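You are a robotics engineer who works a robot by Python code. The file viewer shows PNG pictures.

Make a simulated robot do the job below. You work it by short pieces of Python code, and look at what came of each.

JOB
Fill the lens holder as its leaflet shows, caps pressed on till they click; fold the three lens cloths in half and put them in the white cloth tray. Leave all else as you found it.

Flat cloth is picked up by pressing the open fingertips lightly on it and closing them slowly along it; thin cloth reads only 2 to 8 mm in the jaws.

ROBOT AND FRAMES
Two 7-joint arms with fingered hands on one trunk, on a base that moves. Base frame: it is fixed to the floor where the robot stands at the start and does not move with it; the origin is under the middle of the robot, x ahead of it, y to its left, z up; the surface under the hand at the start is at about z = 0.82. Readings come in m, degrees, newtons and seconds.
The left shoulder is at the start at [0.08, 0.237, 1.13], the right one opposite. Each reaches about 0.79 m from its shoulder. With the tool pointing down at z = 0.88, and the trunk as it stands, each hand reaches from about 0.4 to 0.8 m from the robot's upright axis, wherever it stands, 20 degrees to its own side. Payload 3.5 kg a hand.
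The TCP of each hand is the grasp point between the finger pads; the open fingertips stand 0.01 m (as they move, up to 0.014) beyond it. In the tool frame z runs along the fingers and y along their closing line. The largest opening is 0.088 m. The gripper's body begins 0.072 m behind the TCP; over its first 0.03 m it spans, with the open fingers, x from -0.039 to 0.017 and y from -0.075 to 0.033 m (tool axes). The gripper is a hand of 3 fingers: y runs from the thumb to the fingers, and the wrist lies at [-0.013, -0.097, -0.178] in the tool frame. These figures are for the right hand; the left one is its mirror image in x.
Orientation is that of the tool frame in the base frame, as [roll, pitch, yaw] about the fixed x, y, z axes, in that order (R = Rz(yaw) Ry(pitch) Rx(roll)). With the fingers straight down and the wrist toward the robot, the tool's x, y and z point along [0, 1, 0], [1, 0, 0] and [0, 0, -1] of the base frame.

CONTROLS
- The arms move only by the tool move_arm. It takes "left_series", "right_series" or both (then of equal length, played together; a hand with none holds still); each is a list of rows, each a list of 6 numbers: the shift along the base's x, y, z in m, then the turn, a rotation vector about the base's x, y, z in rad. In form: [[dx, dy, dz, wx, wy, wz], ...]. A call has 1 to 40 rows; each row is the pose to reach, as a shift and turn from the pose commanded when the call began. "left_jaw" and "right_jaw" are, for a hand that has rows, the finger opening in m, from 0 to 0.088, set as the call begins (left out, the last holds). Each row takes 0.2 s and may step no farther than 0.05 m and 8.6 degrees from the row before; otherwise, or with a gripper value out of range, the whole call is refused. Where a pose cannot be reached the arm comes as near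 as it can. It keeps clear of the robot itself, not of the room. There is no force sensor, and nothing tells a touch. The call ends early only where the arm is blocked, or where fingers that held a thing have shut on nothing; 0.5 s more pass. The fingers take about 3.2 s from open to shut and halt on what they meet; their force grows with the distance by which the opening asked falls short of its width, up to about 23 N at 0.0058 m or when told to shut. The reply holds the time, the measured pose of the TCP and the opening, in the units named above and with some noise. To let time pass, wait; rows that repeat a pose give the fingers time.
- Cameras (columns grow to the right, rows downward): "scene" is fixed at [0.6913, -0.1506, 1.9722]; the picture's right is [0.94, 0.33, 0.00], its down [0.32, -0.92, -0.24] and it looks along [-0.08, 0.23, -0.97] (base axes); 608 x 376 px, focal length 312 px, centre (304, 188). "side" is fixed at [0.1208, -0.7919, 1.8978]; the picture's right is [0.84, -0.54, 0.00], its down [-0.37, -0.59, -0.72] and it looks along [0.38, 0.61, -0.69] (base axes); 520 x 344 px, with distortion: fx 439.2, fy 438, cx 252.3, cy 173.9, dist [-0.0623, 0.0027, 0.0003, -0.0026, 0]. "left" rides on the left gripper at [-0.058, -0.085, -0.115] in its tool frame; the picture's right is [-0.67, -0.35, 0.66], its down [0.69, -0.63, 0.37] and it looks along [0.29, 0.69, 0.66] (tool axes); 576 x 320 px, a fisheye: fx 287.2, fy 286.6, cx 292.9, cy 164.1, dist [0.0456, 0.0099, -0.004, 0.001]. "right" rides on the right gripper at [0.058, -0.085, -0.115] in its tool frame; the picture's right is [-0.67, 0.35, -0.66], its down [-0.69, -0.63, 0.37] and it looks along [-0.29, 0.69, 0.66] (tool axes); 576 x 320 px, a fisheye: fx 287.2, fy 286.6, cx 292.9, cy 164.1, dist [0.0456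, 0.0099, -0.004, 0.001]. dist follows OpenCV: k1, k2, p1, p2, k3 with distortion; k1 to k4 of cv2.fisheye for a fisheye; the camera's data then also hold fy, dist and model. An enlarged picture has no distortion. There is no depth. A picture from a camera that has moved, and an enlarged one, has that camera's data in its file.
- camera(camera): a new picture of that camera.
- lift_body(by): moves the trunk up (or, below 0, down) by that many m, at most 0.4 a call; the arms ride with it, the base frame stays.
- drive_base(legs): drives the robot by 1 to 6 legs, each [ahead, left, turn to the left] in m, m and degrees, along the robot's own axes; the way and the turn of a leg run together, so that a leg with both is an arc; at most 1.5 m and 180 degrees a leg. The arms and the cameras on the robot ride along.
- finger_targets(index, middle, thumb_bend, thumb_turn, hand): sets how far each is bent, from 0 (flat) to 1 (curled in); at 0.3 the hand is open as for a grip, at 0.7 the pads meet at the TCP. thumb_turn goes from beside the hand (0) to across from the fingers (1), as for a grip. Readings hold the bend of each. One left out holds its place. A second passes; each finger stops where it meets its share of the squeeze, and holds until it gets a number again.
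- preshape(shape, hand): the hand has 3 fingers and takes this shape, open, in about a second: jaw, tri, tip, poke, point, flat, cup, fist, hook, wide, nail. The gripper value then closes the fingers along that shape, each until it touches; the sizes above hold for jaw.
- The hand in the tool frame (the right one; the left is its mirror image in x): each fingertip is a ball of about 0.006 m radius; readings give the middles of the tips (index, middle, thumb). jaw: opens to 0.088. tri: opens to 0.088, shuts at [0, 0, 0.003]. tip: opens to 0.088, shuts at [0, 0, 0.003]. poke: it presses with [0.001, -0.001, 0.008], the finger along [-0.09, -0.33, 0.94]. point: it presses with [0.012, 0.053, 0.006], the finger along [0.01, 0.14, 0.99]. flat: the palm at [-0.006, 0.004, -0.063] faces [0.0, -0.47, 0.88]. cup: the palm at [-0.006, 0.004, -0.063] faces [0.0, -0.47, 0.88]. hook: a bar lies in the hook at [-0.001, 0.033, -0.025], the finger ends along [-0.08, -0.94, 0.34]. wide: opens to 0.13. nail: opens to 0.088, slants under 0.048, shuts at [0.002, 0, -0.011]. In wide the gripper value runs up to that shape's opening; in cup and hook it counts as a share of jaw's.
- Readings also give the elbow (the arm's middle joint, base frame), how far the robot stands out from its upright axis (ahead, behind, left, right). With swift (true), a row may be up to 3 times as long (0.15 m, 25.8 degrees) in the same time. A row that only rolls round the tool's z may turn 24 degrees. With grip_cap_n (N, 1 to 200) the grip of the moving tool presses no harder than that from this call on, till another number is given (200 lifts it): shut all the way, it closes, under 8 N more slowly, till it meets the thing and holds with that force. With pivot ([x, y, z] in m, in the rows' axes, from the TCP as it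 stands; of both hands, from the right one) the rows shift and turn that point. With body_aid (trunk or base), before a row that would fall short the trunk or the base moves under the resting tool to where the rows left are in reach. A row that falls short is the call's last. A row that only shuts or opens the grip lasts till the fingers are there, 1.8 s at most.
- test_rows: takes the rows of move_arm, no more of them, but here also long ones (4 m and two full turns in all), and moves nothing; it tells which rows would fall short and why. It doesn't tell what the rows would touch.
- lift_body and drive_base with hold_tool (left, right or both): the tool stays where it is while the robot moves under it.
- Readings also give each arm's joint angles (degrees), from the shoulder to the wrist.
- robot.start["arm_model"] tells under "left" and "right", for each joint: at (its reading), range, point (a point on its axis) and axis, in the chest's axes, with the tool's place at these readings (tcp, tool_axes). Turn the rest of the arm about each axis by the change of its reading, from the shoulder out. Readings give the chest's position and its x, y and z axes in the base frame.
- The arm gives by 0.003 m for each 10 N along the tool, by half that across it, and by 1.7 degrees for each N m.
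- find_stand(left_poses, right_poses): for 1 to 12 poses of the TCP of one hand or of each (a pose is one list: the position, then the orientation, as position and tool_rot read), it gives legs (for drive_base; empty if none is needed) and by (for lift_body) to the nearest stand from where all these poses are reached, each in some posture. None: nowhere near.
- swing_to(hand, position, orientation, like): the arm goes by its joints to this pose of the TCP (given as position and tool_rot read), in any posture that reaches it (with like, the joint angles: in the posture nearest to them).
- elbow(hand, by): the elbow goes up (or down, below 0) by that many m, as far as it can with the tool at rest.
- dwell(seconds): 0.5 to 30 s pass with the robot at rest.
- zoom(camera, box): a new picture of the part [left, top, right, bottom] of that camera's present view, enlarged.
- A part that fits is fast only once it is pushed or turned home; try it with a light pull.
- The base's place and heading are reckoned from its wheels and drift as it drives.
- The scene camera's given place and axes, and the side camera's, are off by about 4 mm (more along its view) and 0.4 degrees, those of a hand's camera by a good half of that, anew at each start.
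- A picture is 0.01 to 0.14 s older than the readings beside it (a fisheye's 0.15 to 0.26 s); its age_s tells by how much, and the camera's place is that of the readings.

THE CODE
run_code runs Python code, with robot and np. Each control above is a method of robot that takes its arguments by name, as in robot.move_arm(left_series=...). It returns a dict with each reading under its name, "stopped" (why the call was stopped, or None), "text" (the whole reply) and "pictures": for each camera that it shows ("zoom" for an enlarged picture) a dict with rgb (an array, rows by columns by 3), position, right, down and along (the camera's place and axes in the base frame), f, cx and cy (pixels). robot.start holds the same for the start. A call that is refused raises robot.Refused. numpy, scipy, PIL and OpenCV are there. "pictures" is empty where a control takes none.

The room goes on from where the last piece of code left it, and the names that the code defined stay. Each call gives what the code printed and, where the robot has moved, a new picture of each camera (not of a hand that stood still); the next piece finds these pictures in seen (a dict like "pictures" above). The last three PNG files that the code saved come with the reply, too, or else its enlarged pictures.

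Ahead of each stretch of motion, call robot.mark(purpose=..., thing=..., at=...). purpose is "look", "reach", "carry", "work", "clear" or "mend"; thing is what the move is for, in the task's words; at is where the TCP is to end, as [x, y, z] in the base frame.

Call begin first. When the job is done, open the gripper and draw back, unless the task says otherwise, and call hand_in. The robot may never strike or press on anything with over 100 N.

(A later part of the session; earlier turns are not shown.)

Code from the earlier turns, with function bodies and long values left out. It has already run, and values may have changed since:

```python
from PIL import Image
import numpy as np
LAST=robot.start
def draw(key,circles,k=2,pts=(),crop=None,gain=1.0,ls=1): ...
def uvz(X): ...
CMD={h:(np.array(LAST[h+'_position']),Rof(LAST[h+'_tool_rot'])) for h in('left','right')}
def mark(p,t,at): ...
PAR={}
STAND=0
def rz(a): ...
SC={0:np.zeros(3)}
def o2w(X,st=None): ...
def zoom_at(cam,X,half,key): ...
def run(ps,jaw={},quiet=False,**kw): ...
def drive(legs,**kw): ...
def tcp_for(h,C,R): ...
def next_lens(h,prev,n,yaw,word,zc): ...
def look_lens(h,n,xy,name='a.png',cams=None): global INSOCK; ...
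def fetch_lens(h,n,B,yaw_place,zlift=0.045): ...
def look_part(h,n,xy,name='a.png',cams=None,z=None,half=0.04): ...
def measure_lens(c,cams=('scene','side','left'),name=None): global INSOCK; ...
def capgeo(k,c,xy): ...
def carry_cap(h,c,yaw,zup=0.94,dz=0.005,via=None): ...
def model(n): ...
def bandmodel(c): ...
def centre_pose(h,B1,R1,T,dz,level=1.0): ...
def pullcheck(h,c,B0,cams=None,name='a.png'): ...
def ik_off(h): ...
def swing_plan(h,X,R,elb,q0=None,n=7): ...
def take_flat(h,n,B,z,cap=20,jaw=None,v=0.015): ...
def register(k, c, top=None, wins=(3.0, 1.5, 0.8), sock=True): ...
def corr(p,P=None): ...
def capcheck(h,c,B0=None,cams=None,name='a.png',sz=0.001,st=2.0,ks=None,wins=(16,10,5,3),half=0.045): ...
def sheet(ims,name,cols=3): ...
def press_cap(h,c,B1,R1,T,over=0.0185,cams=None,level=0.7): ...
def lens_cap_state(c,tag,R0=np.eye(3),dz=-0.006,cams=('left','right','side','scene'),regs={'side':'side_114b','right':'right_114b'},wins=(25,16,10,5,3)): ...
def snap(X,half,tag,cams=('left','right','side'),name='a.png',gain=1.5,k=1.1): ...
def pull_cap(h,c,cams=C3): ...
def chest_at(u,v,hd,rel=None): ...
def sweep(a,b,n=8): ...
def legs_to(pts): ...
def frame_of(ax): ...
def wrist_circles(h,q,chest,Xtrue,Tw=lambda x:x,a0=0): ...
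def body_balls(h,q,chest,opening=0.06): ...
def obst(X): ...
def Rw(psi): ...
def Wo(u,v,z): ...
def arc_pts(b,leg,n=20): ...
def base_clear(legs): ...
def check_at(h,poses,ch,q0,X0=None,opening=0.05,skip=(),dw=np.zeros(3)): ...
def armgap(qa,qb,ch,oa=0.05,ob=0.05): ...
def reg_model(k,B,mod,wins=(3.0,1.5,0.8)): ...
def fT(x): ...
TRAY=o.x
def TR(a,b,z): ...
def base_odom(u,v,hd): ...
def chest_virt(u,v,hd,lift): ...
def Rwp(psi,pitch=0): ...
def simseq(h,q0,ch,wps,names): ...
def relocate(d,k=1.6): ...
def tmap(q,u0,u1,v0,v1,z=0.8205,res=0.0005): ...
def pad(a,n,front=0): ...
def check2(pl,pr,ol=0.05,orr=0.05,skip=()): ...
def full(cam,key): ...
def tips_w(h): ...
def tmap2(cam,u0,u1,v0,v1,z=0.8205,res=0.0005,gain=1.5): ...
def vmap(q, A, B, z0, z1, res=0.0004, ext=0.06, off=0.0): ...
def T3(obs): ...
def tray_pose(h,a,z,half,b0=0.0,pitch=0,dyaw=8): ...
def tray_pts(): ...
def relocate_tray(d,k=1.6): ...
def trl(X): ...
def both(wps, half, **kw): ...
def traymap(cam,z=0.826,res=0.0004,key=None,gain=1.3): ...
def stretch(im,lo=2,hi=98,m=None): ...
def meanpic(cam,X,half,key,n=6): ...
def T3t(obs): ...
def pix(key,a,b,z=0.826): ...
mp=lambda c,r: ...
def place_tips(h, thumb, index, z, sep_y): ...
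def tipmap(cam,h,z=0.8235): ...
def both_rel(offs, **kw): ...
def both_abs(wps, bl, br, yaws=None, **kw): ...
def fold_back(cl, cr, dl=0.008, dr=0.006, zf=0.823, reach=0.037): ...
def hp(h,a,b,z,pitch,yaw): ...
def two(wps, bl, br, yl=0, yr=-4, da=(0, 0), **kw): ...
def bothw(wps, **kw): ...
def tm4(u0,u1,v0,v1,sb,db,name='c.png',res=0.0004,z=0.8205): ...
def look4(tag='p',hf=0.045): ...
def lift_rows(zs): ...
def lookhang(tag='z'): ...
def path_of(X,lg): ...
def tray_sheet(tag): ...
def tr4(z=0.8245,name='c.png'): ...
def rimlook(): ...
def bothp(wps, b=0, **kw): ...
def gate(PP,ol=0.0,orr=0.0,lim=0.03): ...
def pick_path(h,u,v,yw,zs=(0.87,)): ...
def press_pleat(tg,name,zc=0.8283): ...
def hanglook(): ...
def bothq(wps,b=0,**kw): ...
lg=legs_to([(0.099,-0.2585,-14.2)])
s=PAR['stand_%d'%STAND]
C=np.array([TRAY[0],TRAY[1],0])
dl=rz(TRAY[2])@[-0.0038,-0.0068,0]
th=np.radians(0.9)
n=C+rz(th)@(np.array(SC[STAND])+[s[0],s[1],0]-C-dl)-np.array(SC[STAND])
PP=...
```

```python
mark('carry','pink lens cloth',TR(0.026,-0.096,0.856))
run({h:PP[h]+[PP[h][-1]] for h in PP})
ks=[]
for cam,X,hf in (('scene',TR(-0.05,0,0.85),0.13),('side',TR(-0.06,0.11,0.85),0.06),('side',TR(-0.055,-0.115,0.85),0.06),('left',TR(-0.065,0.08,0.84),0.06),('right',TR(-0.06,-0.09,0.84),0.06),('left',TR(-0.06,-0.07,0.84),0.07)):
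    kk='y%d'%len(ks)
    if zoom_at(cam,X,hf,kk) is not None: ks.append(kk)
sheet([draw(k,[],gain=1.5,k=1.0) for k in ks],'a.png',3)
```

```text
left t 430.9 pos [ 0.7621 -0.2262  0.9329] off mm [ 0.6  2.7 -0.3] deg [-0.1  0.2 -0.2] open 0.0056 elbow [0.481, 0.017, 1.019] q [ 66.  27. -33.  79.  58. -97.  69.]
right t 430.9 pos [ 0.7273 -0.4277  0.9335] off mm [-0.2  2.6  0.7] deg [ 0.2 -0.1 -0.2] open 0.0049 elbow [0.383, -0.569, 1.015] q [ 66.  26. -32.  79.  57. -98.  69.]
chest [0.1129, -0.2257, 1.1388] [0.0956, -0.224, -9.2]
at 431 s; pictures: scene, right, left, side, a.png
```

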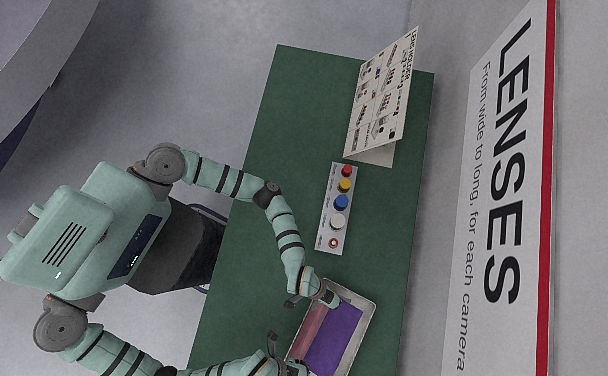

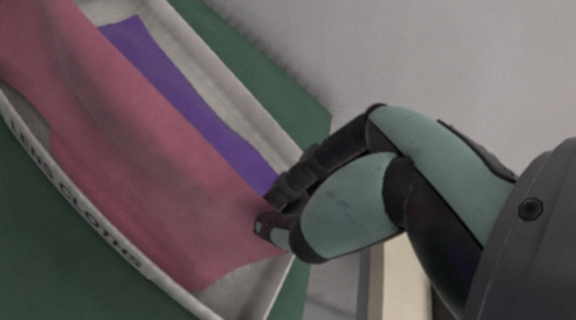

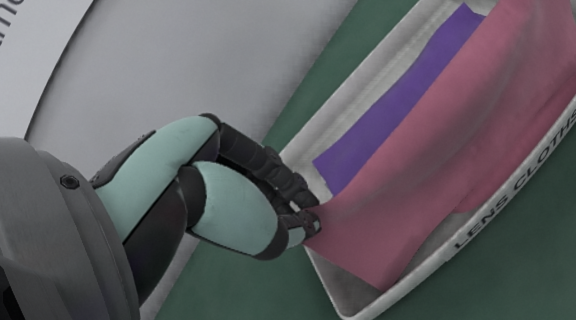

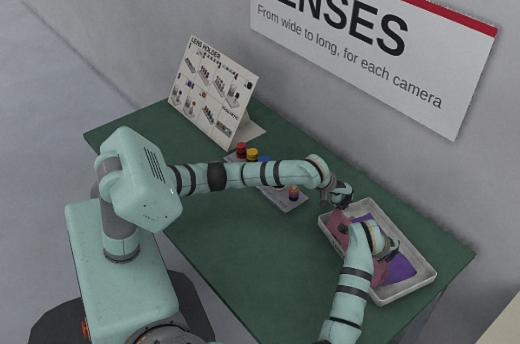

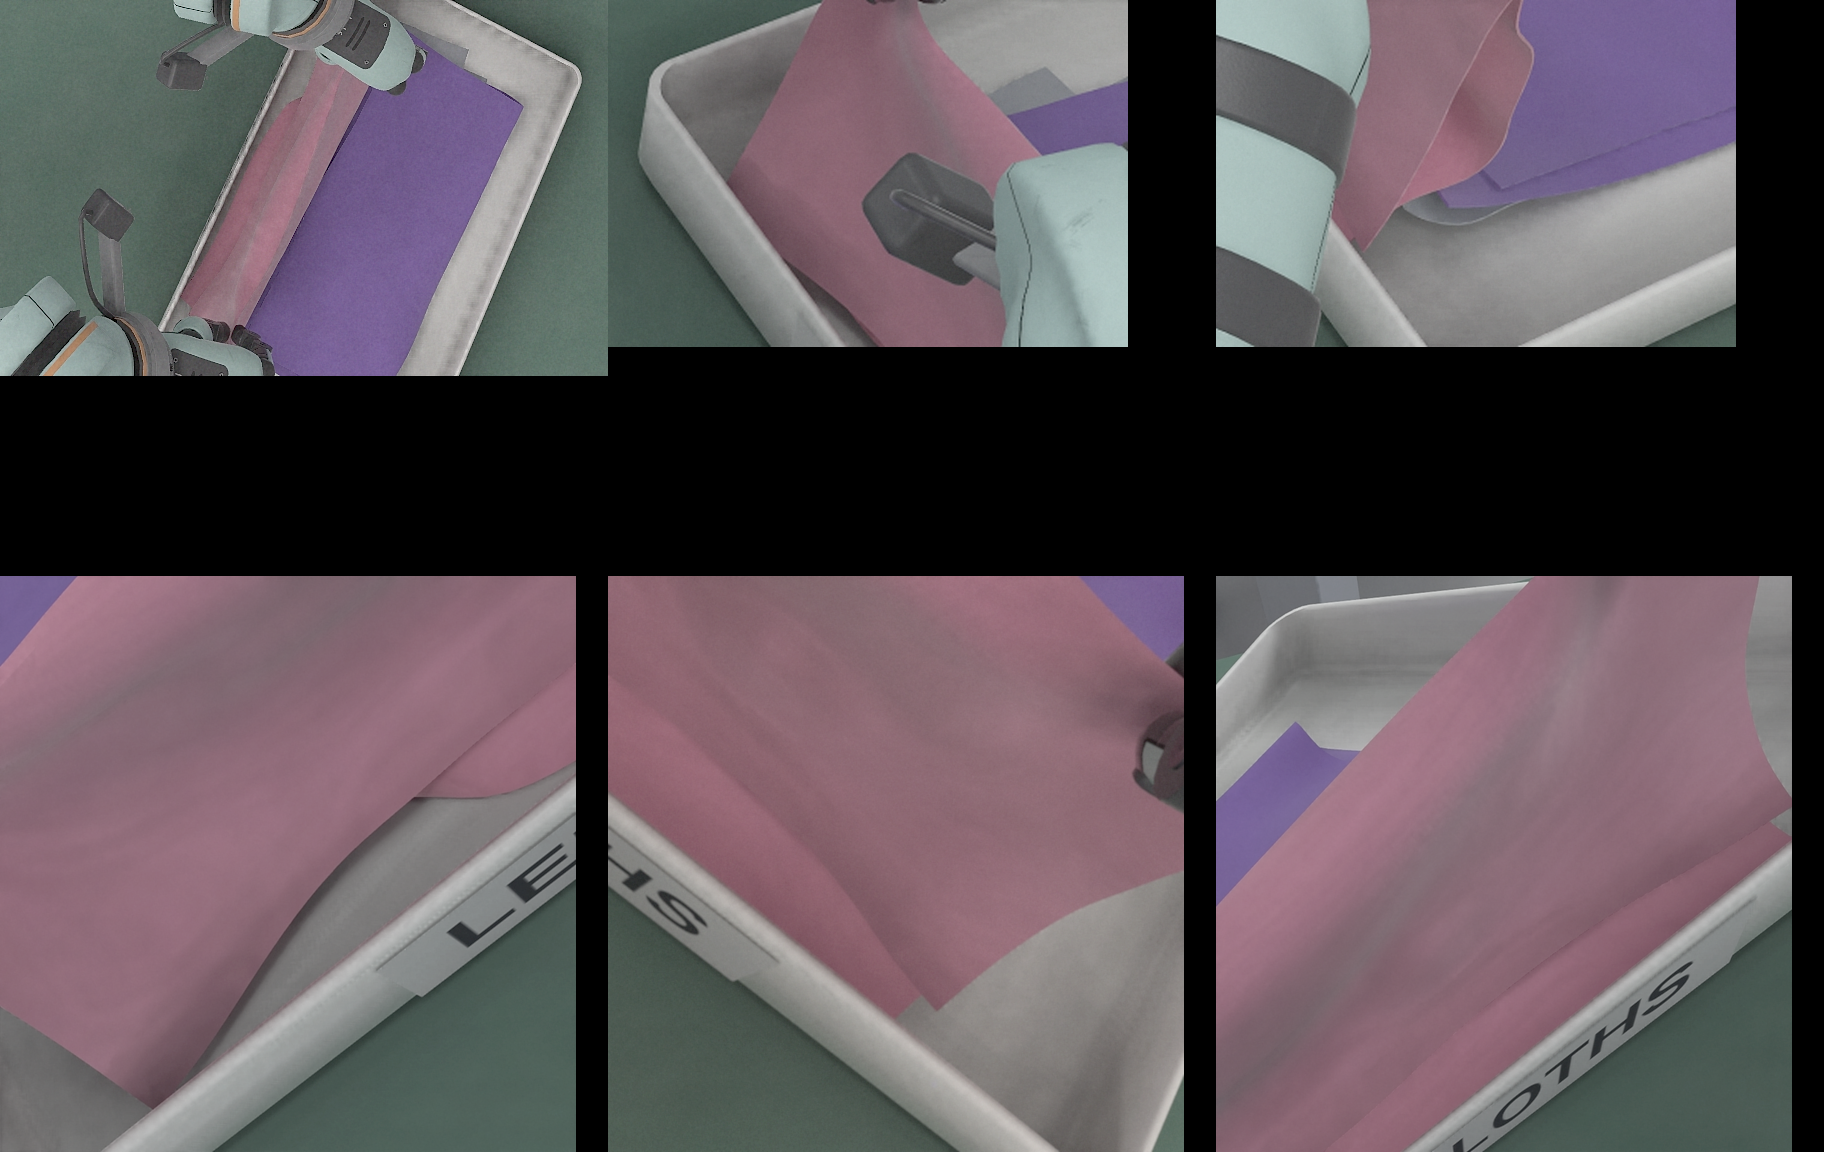

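```python
PP=bothq([(-0.027,0.893,10,-1.5),(0.008,0.86,16,-2.5)],b=0.004,v=0.012,vend=0.005,blend=0.015,vc=0.012)
gate(PP)
run({h:PP[h]+[PP[h][-1]] for h in PP})
tr4(z=0.835)
ks=[]
for cam,X,hf in (('scene',TR(-0.03,0,0.84),0.13),('side',TR(-0.03,0.11,0.84),0.07),('side',TR(-0.03,-0.115,0.84),0.07),('left',TR(0.0,0.10,0.84),0.06),('right',TR(0.0,-0.09,0.84),0.06),('scene',TR(-0.03,0.12,0.84),0.06)):
    kk='y%d'%len(ks)
    if zoom_at(cam,X,hf,kk) is not None: ks.append(kk)
sheet([draw(k,[],gain=1.5,k=1.0) for k in ks],'a.png',3)
```

```text
left [ 67.  22. -41.  56.  34. -58.  57.] {}
right [ 66.  22. -40.  60.  32. -64.  64.] {}
every row is in reach
left t 433.4 pos [ 0.8367 -0.241   0.8594] off mm [ 1.2  2.5 -0.8] deg [ 0. -0. -0.] open 0.0056 elbow [0.476, -0.01, 1.008] q [ 67.  22. -40.  56.  34. -58.  56.]
right t 433.4 pos [ 0.7931 -0.4409  0.8601] off mm [0.3 2.4 0.3] deg [-0.1  0.3  0.2] open 0.0049 elbow [0.384, -0.545, 1.001] q [ 66.  21. -40.  60.  31. -64.  64.]
chest [0.1132, -0.2258, 1.1387] [0.0956, -0.224, -9.2]
at 433 s; pictures: scene, right, left, side, c.png, a.png
```

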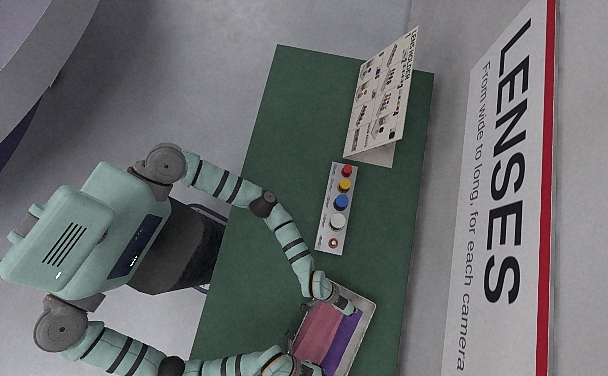

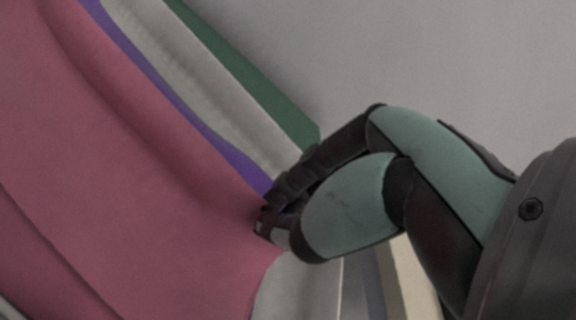

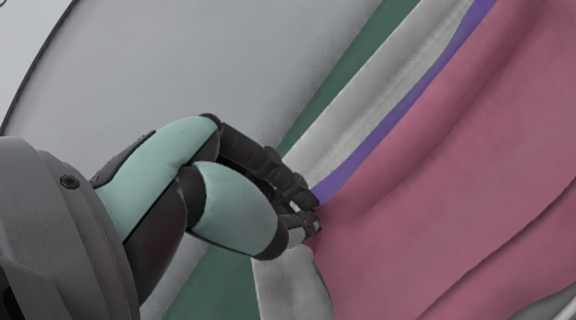

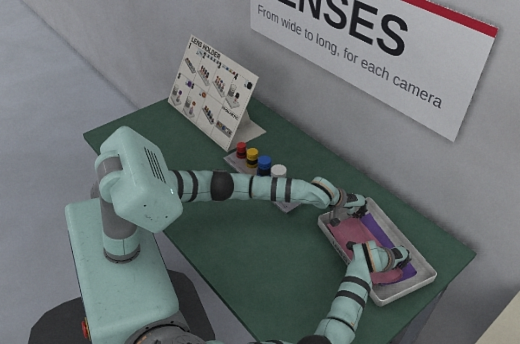

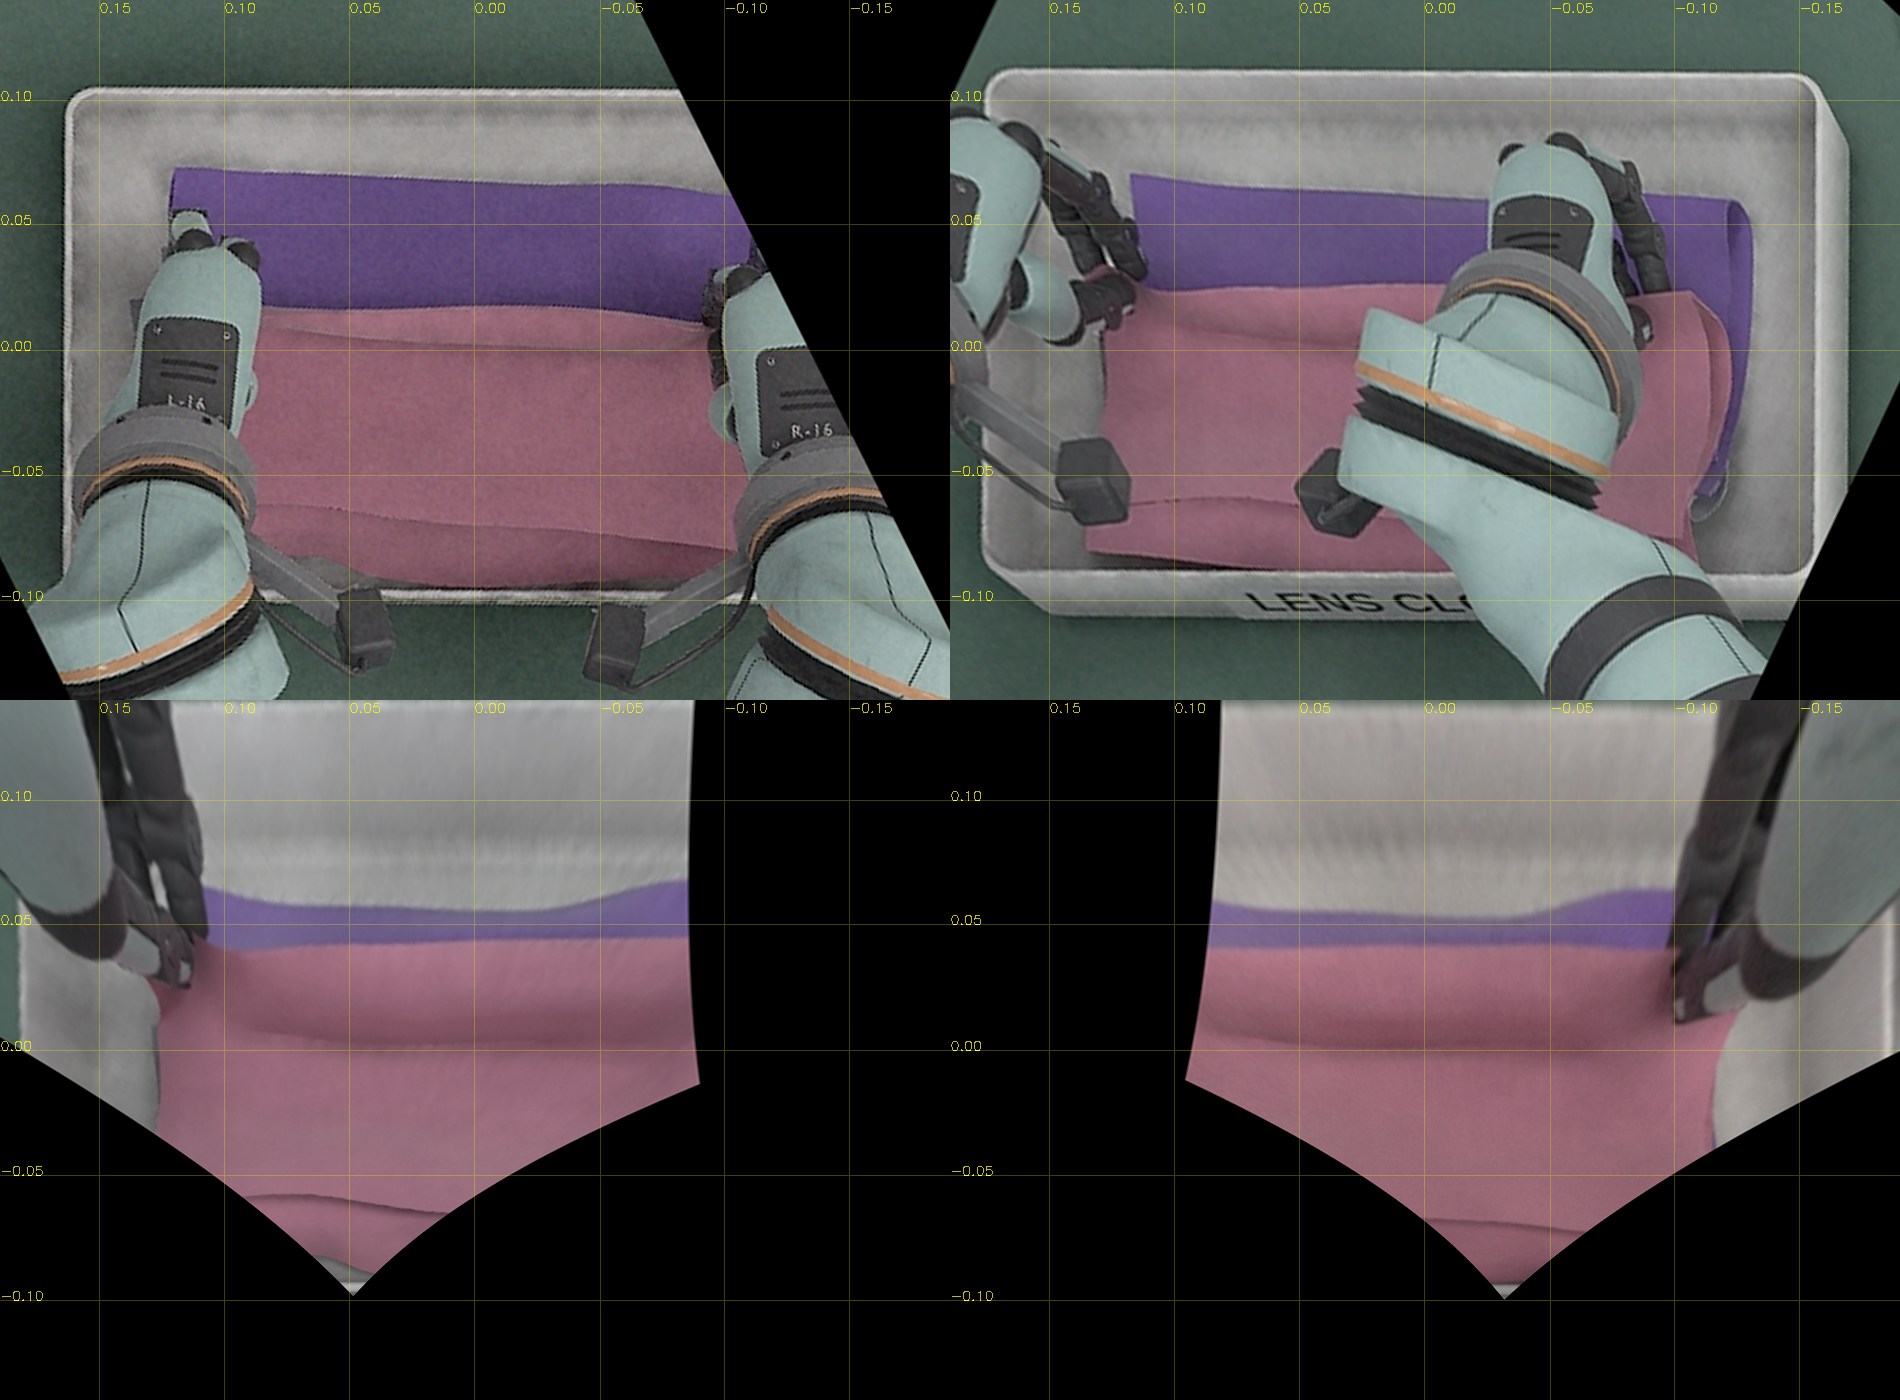

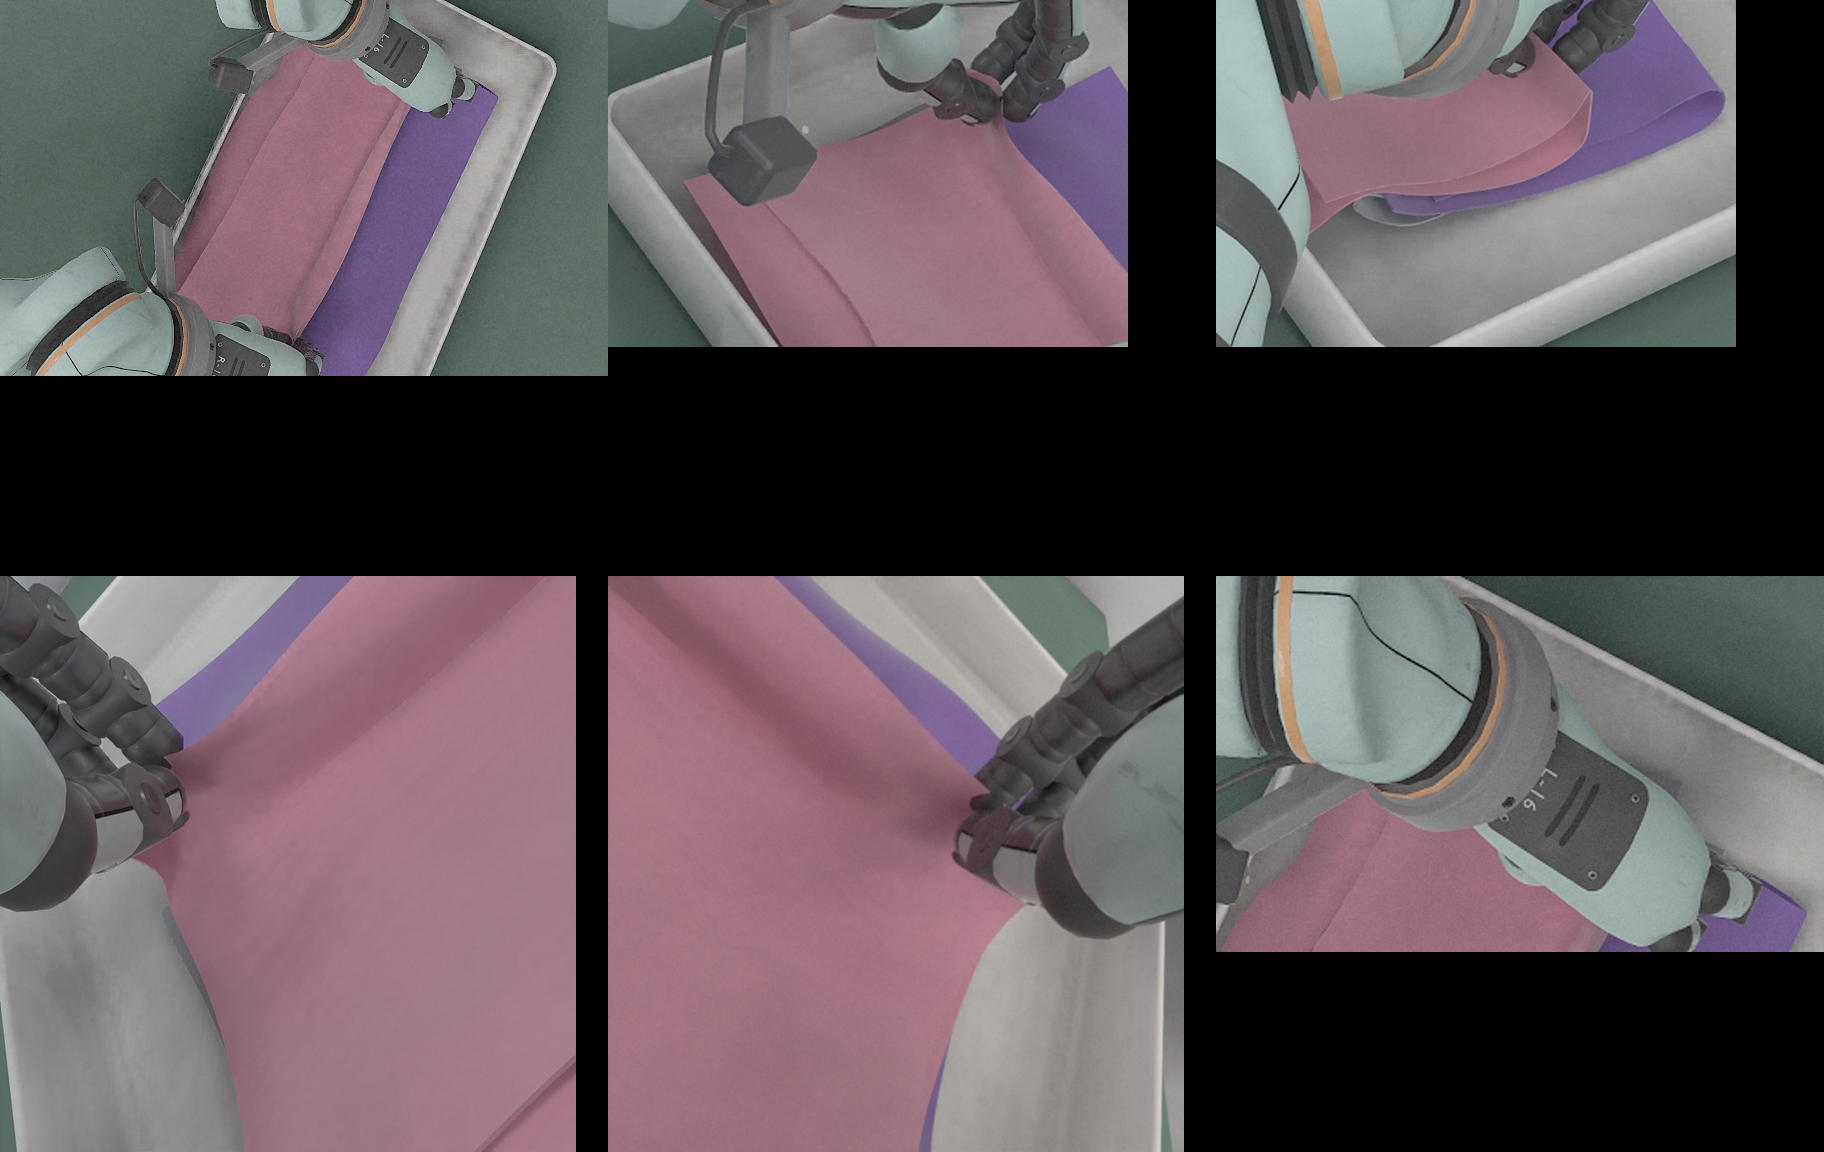

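```python
import inspect
PP=bothq([(0.02,0.864,21,-2.5)],b=0.004,v=0.004,vend=0.003,w=2.0)
gate(PP,0.028,0.028)
mark('clear','pink lens cloth',PP['right'][-1][0])
r=run({h:PP[h]+[PP[h][-1]]*2 for h in PP},{'left':0.028,'right':0.028})
tr4(z=0.84)
```

```text
left [ 67.  21. -41.  55.  27. -52.  59.] {}
right [ 65.  21. -41.  59.  24. -59.  66.] {}
every row is in reach
left t 434.6 pos [ 0.8479 -0.2429  0.864 ] off mm [ 0.5  2.6 -0.2] deg [-0.3 -0.  -0.1] open 0.0266 elbow [0.475, -0.011, 1.005] q [ 66.  22. -41.  55.  27. -52.  58.]
right t 434.6 pos [ 0.8044 -0.4424  0.8644] off mm [-0.2  2.8  0.6] deg [0.  0.3 0.2] open 0.0273 elbow [0.383, -0.544, 0.999] q [ 65.  21. -41.  59.  25. -59.  66.]
chest [0.1131, -0.2256, 1.1388] [0.0956, -0.2239, -9.2]
at 435 s; pictures: scene, right, left, side, c.png
```

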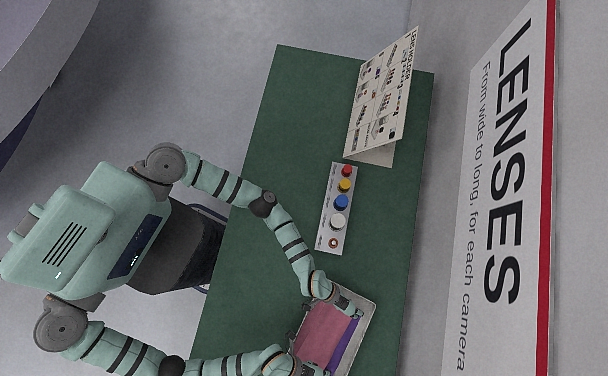

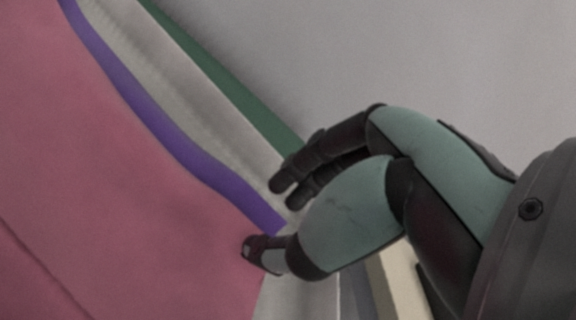

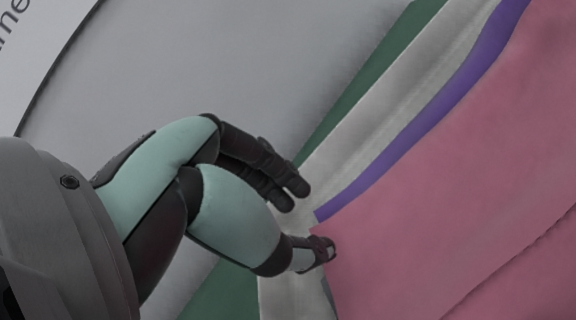

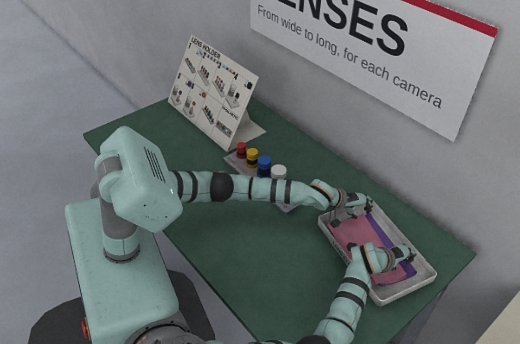

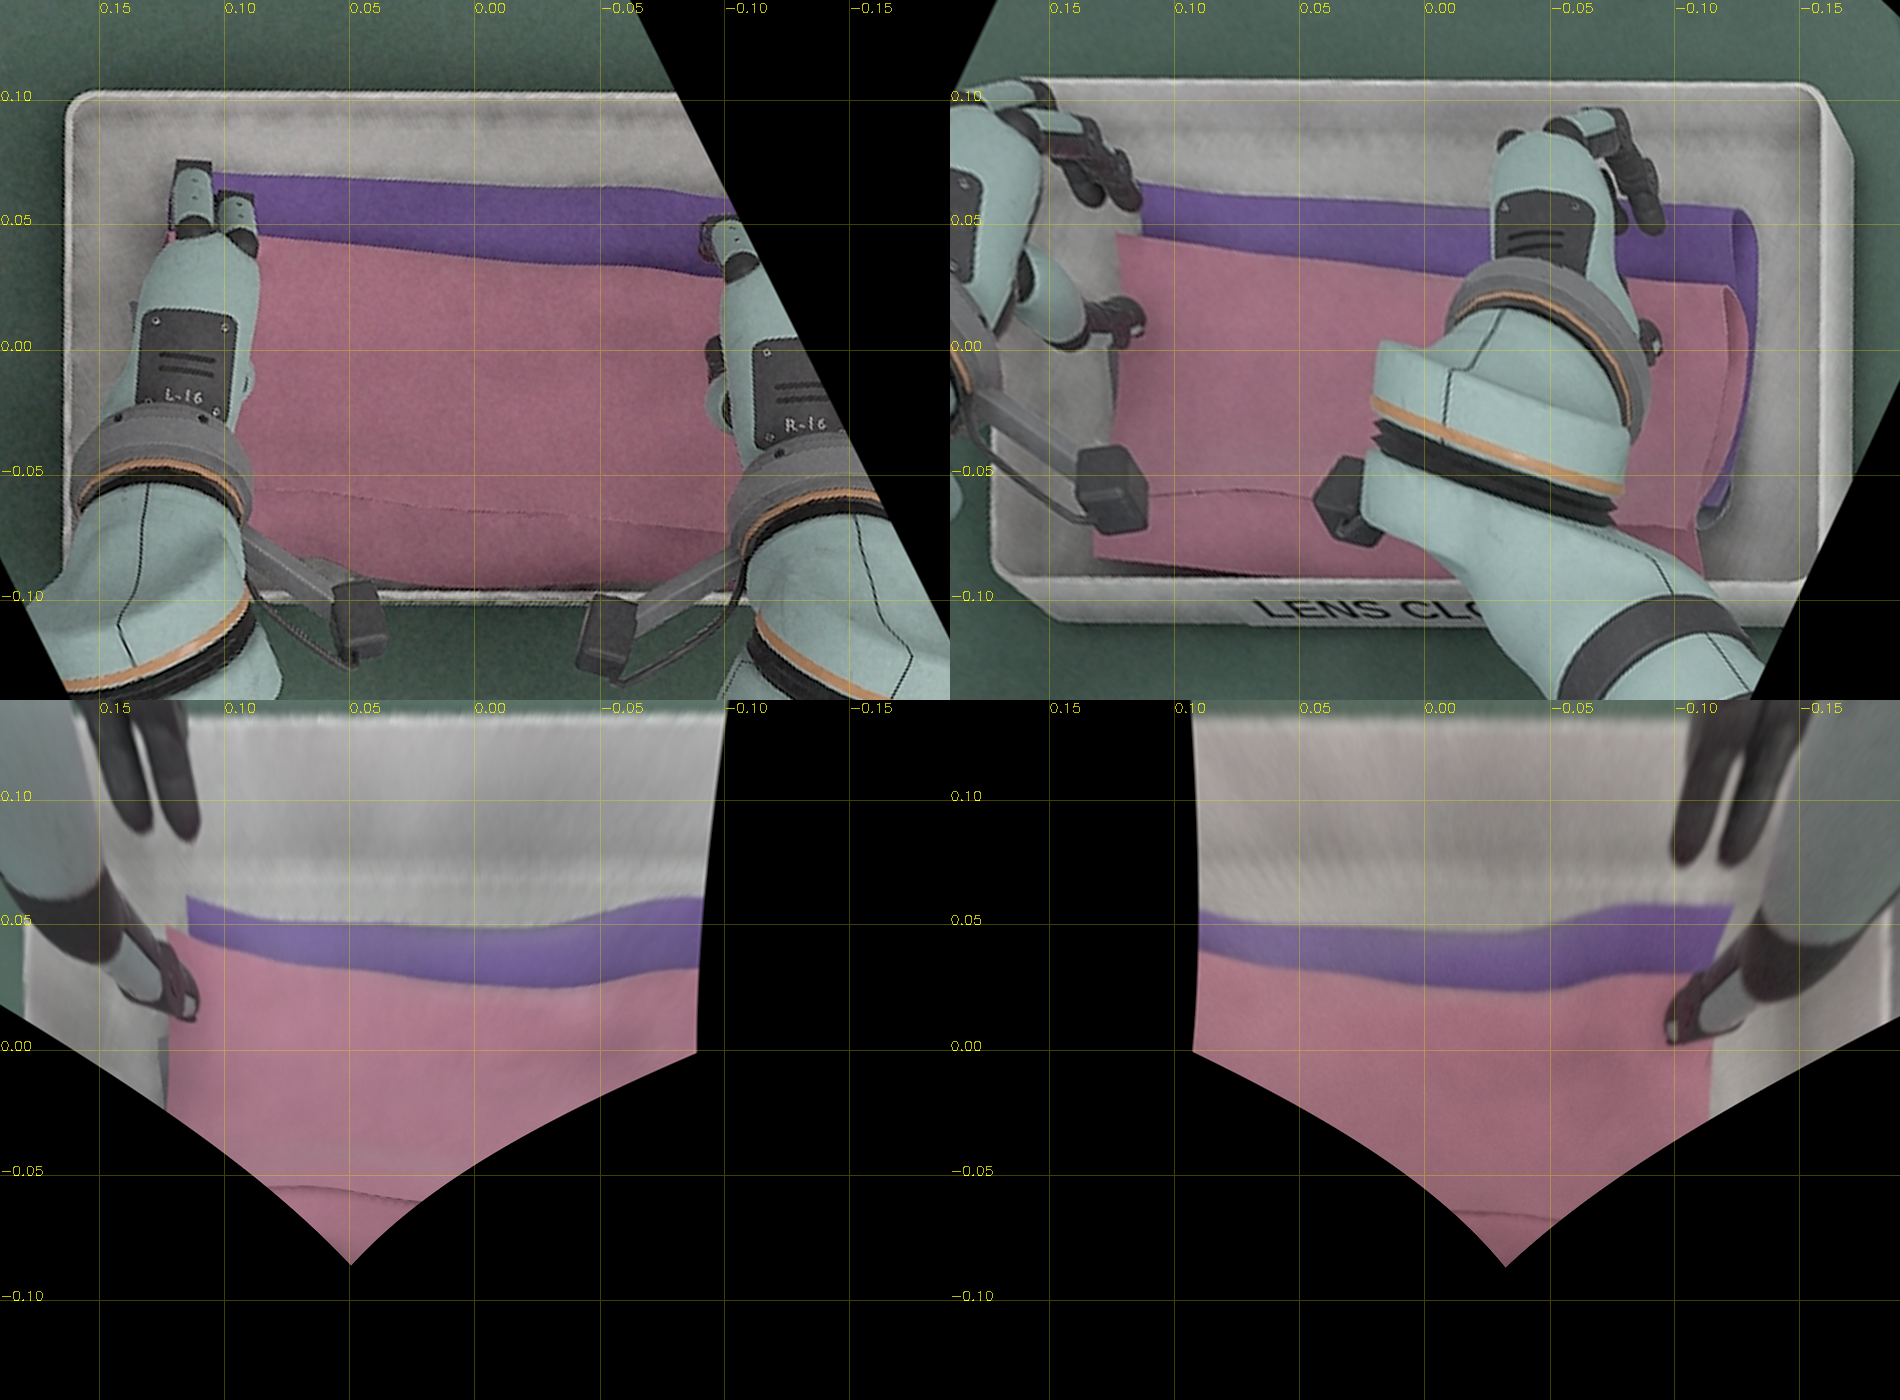

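```python
for h in ('left','right'):
    print(h, np.round(trl(o2w(LAST[h+'_position'])),4), [k for k in LAST if k.startswith(h)])
a=zoom_at('side',TR(-0.02,-0.10,0.835),0.1,'z1')
b=zoom_at('side',TR(-0.03,0.10,0.835),0.1,'z2')
```

```text
left [0.0245 0.1087 0.864 ] ['left_position', 'left_tool_rot', 'left_opening', 'left_shape', 'left_bend', 'left_fingertips', 'left_joint angles', 'left_elbow', "left joints allow a turn about the tool's z of"]
right [ 0.0149 -0.0953  0.8644] ['right_position', 'right_tool_rot', 'right_opening', 'right_shape', 'right_bend', 'right_fingertips', 'right_joint angles', 'right_elbow', "right joints allow a turn about the tool's z of"]
at 435 s; pictures: 1527_zoom.png, 1529_zoom.png
```

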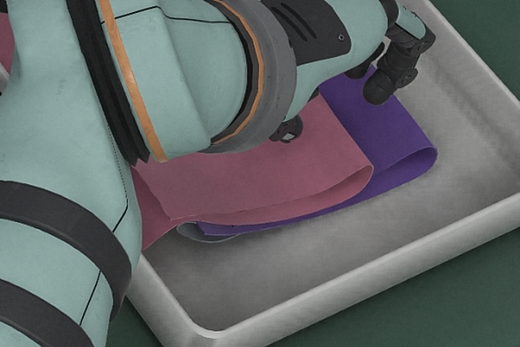

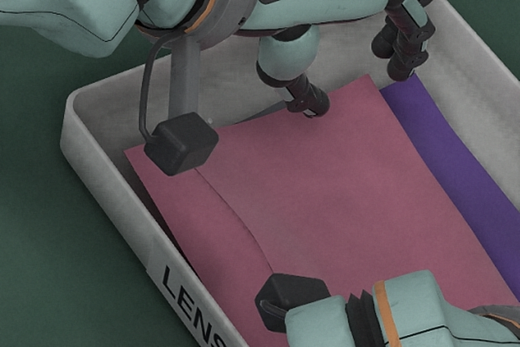

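```python
PP=bothq([(0.012,0.89,19,-2.5),(-0.06,0.915,15,-2.5)],b=0.004,v=0.02,vend=0.006,blend=0.02,w=3.0)
gate(PP,0.028,0.028)
mark('clear','pink lens cloth',PP['right'][-1][0])
r=run(PP,{})
tr4(z=0.836)
```

```text
left [ 60.  28. -35.  85.  41. -83.  67.] {}
right [ 58.  26. -34.  87.  39. -89.  72.] {}
every row is in reach
left t 436.6 pos [ 0.7696 -0.2295  0.915 ] off mm [ 1.1  2.7 -0.2] deg [ 0.  -0.1 -0.1] open 0.0266 elbow [0.464, 0.037, 0.99] q [ 60.  28. -36.  85.  41. -82.  67.]
right t 436.6 pos [ 0.7251 -0.4295  0.9156] off mm [-0.6  2.4  0.8] deg [ 0.1 -0.1  0. ] open 0.0276 elbow [0.357, -0.578, 0.98] q [ 58.  26. -34.  88.  39. -89.  72.]
chest [0.1123, -0.2256, 1.1391] [0.0956, -0.224, -9.2]
at 437 s; pictures: scene, right, left, side, c.png
```

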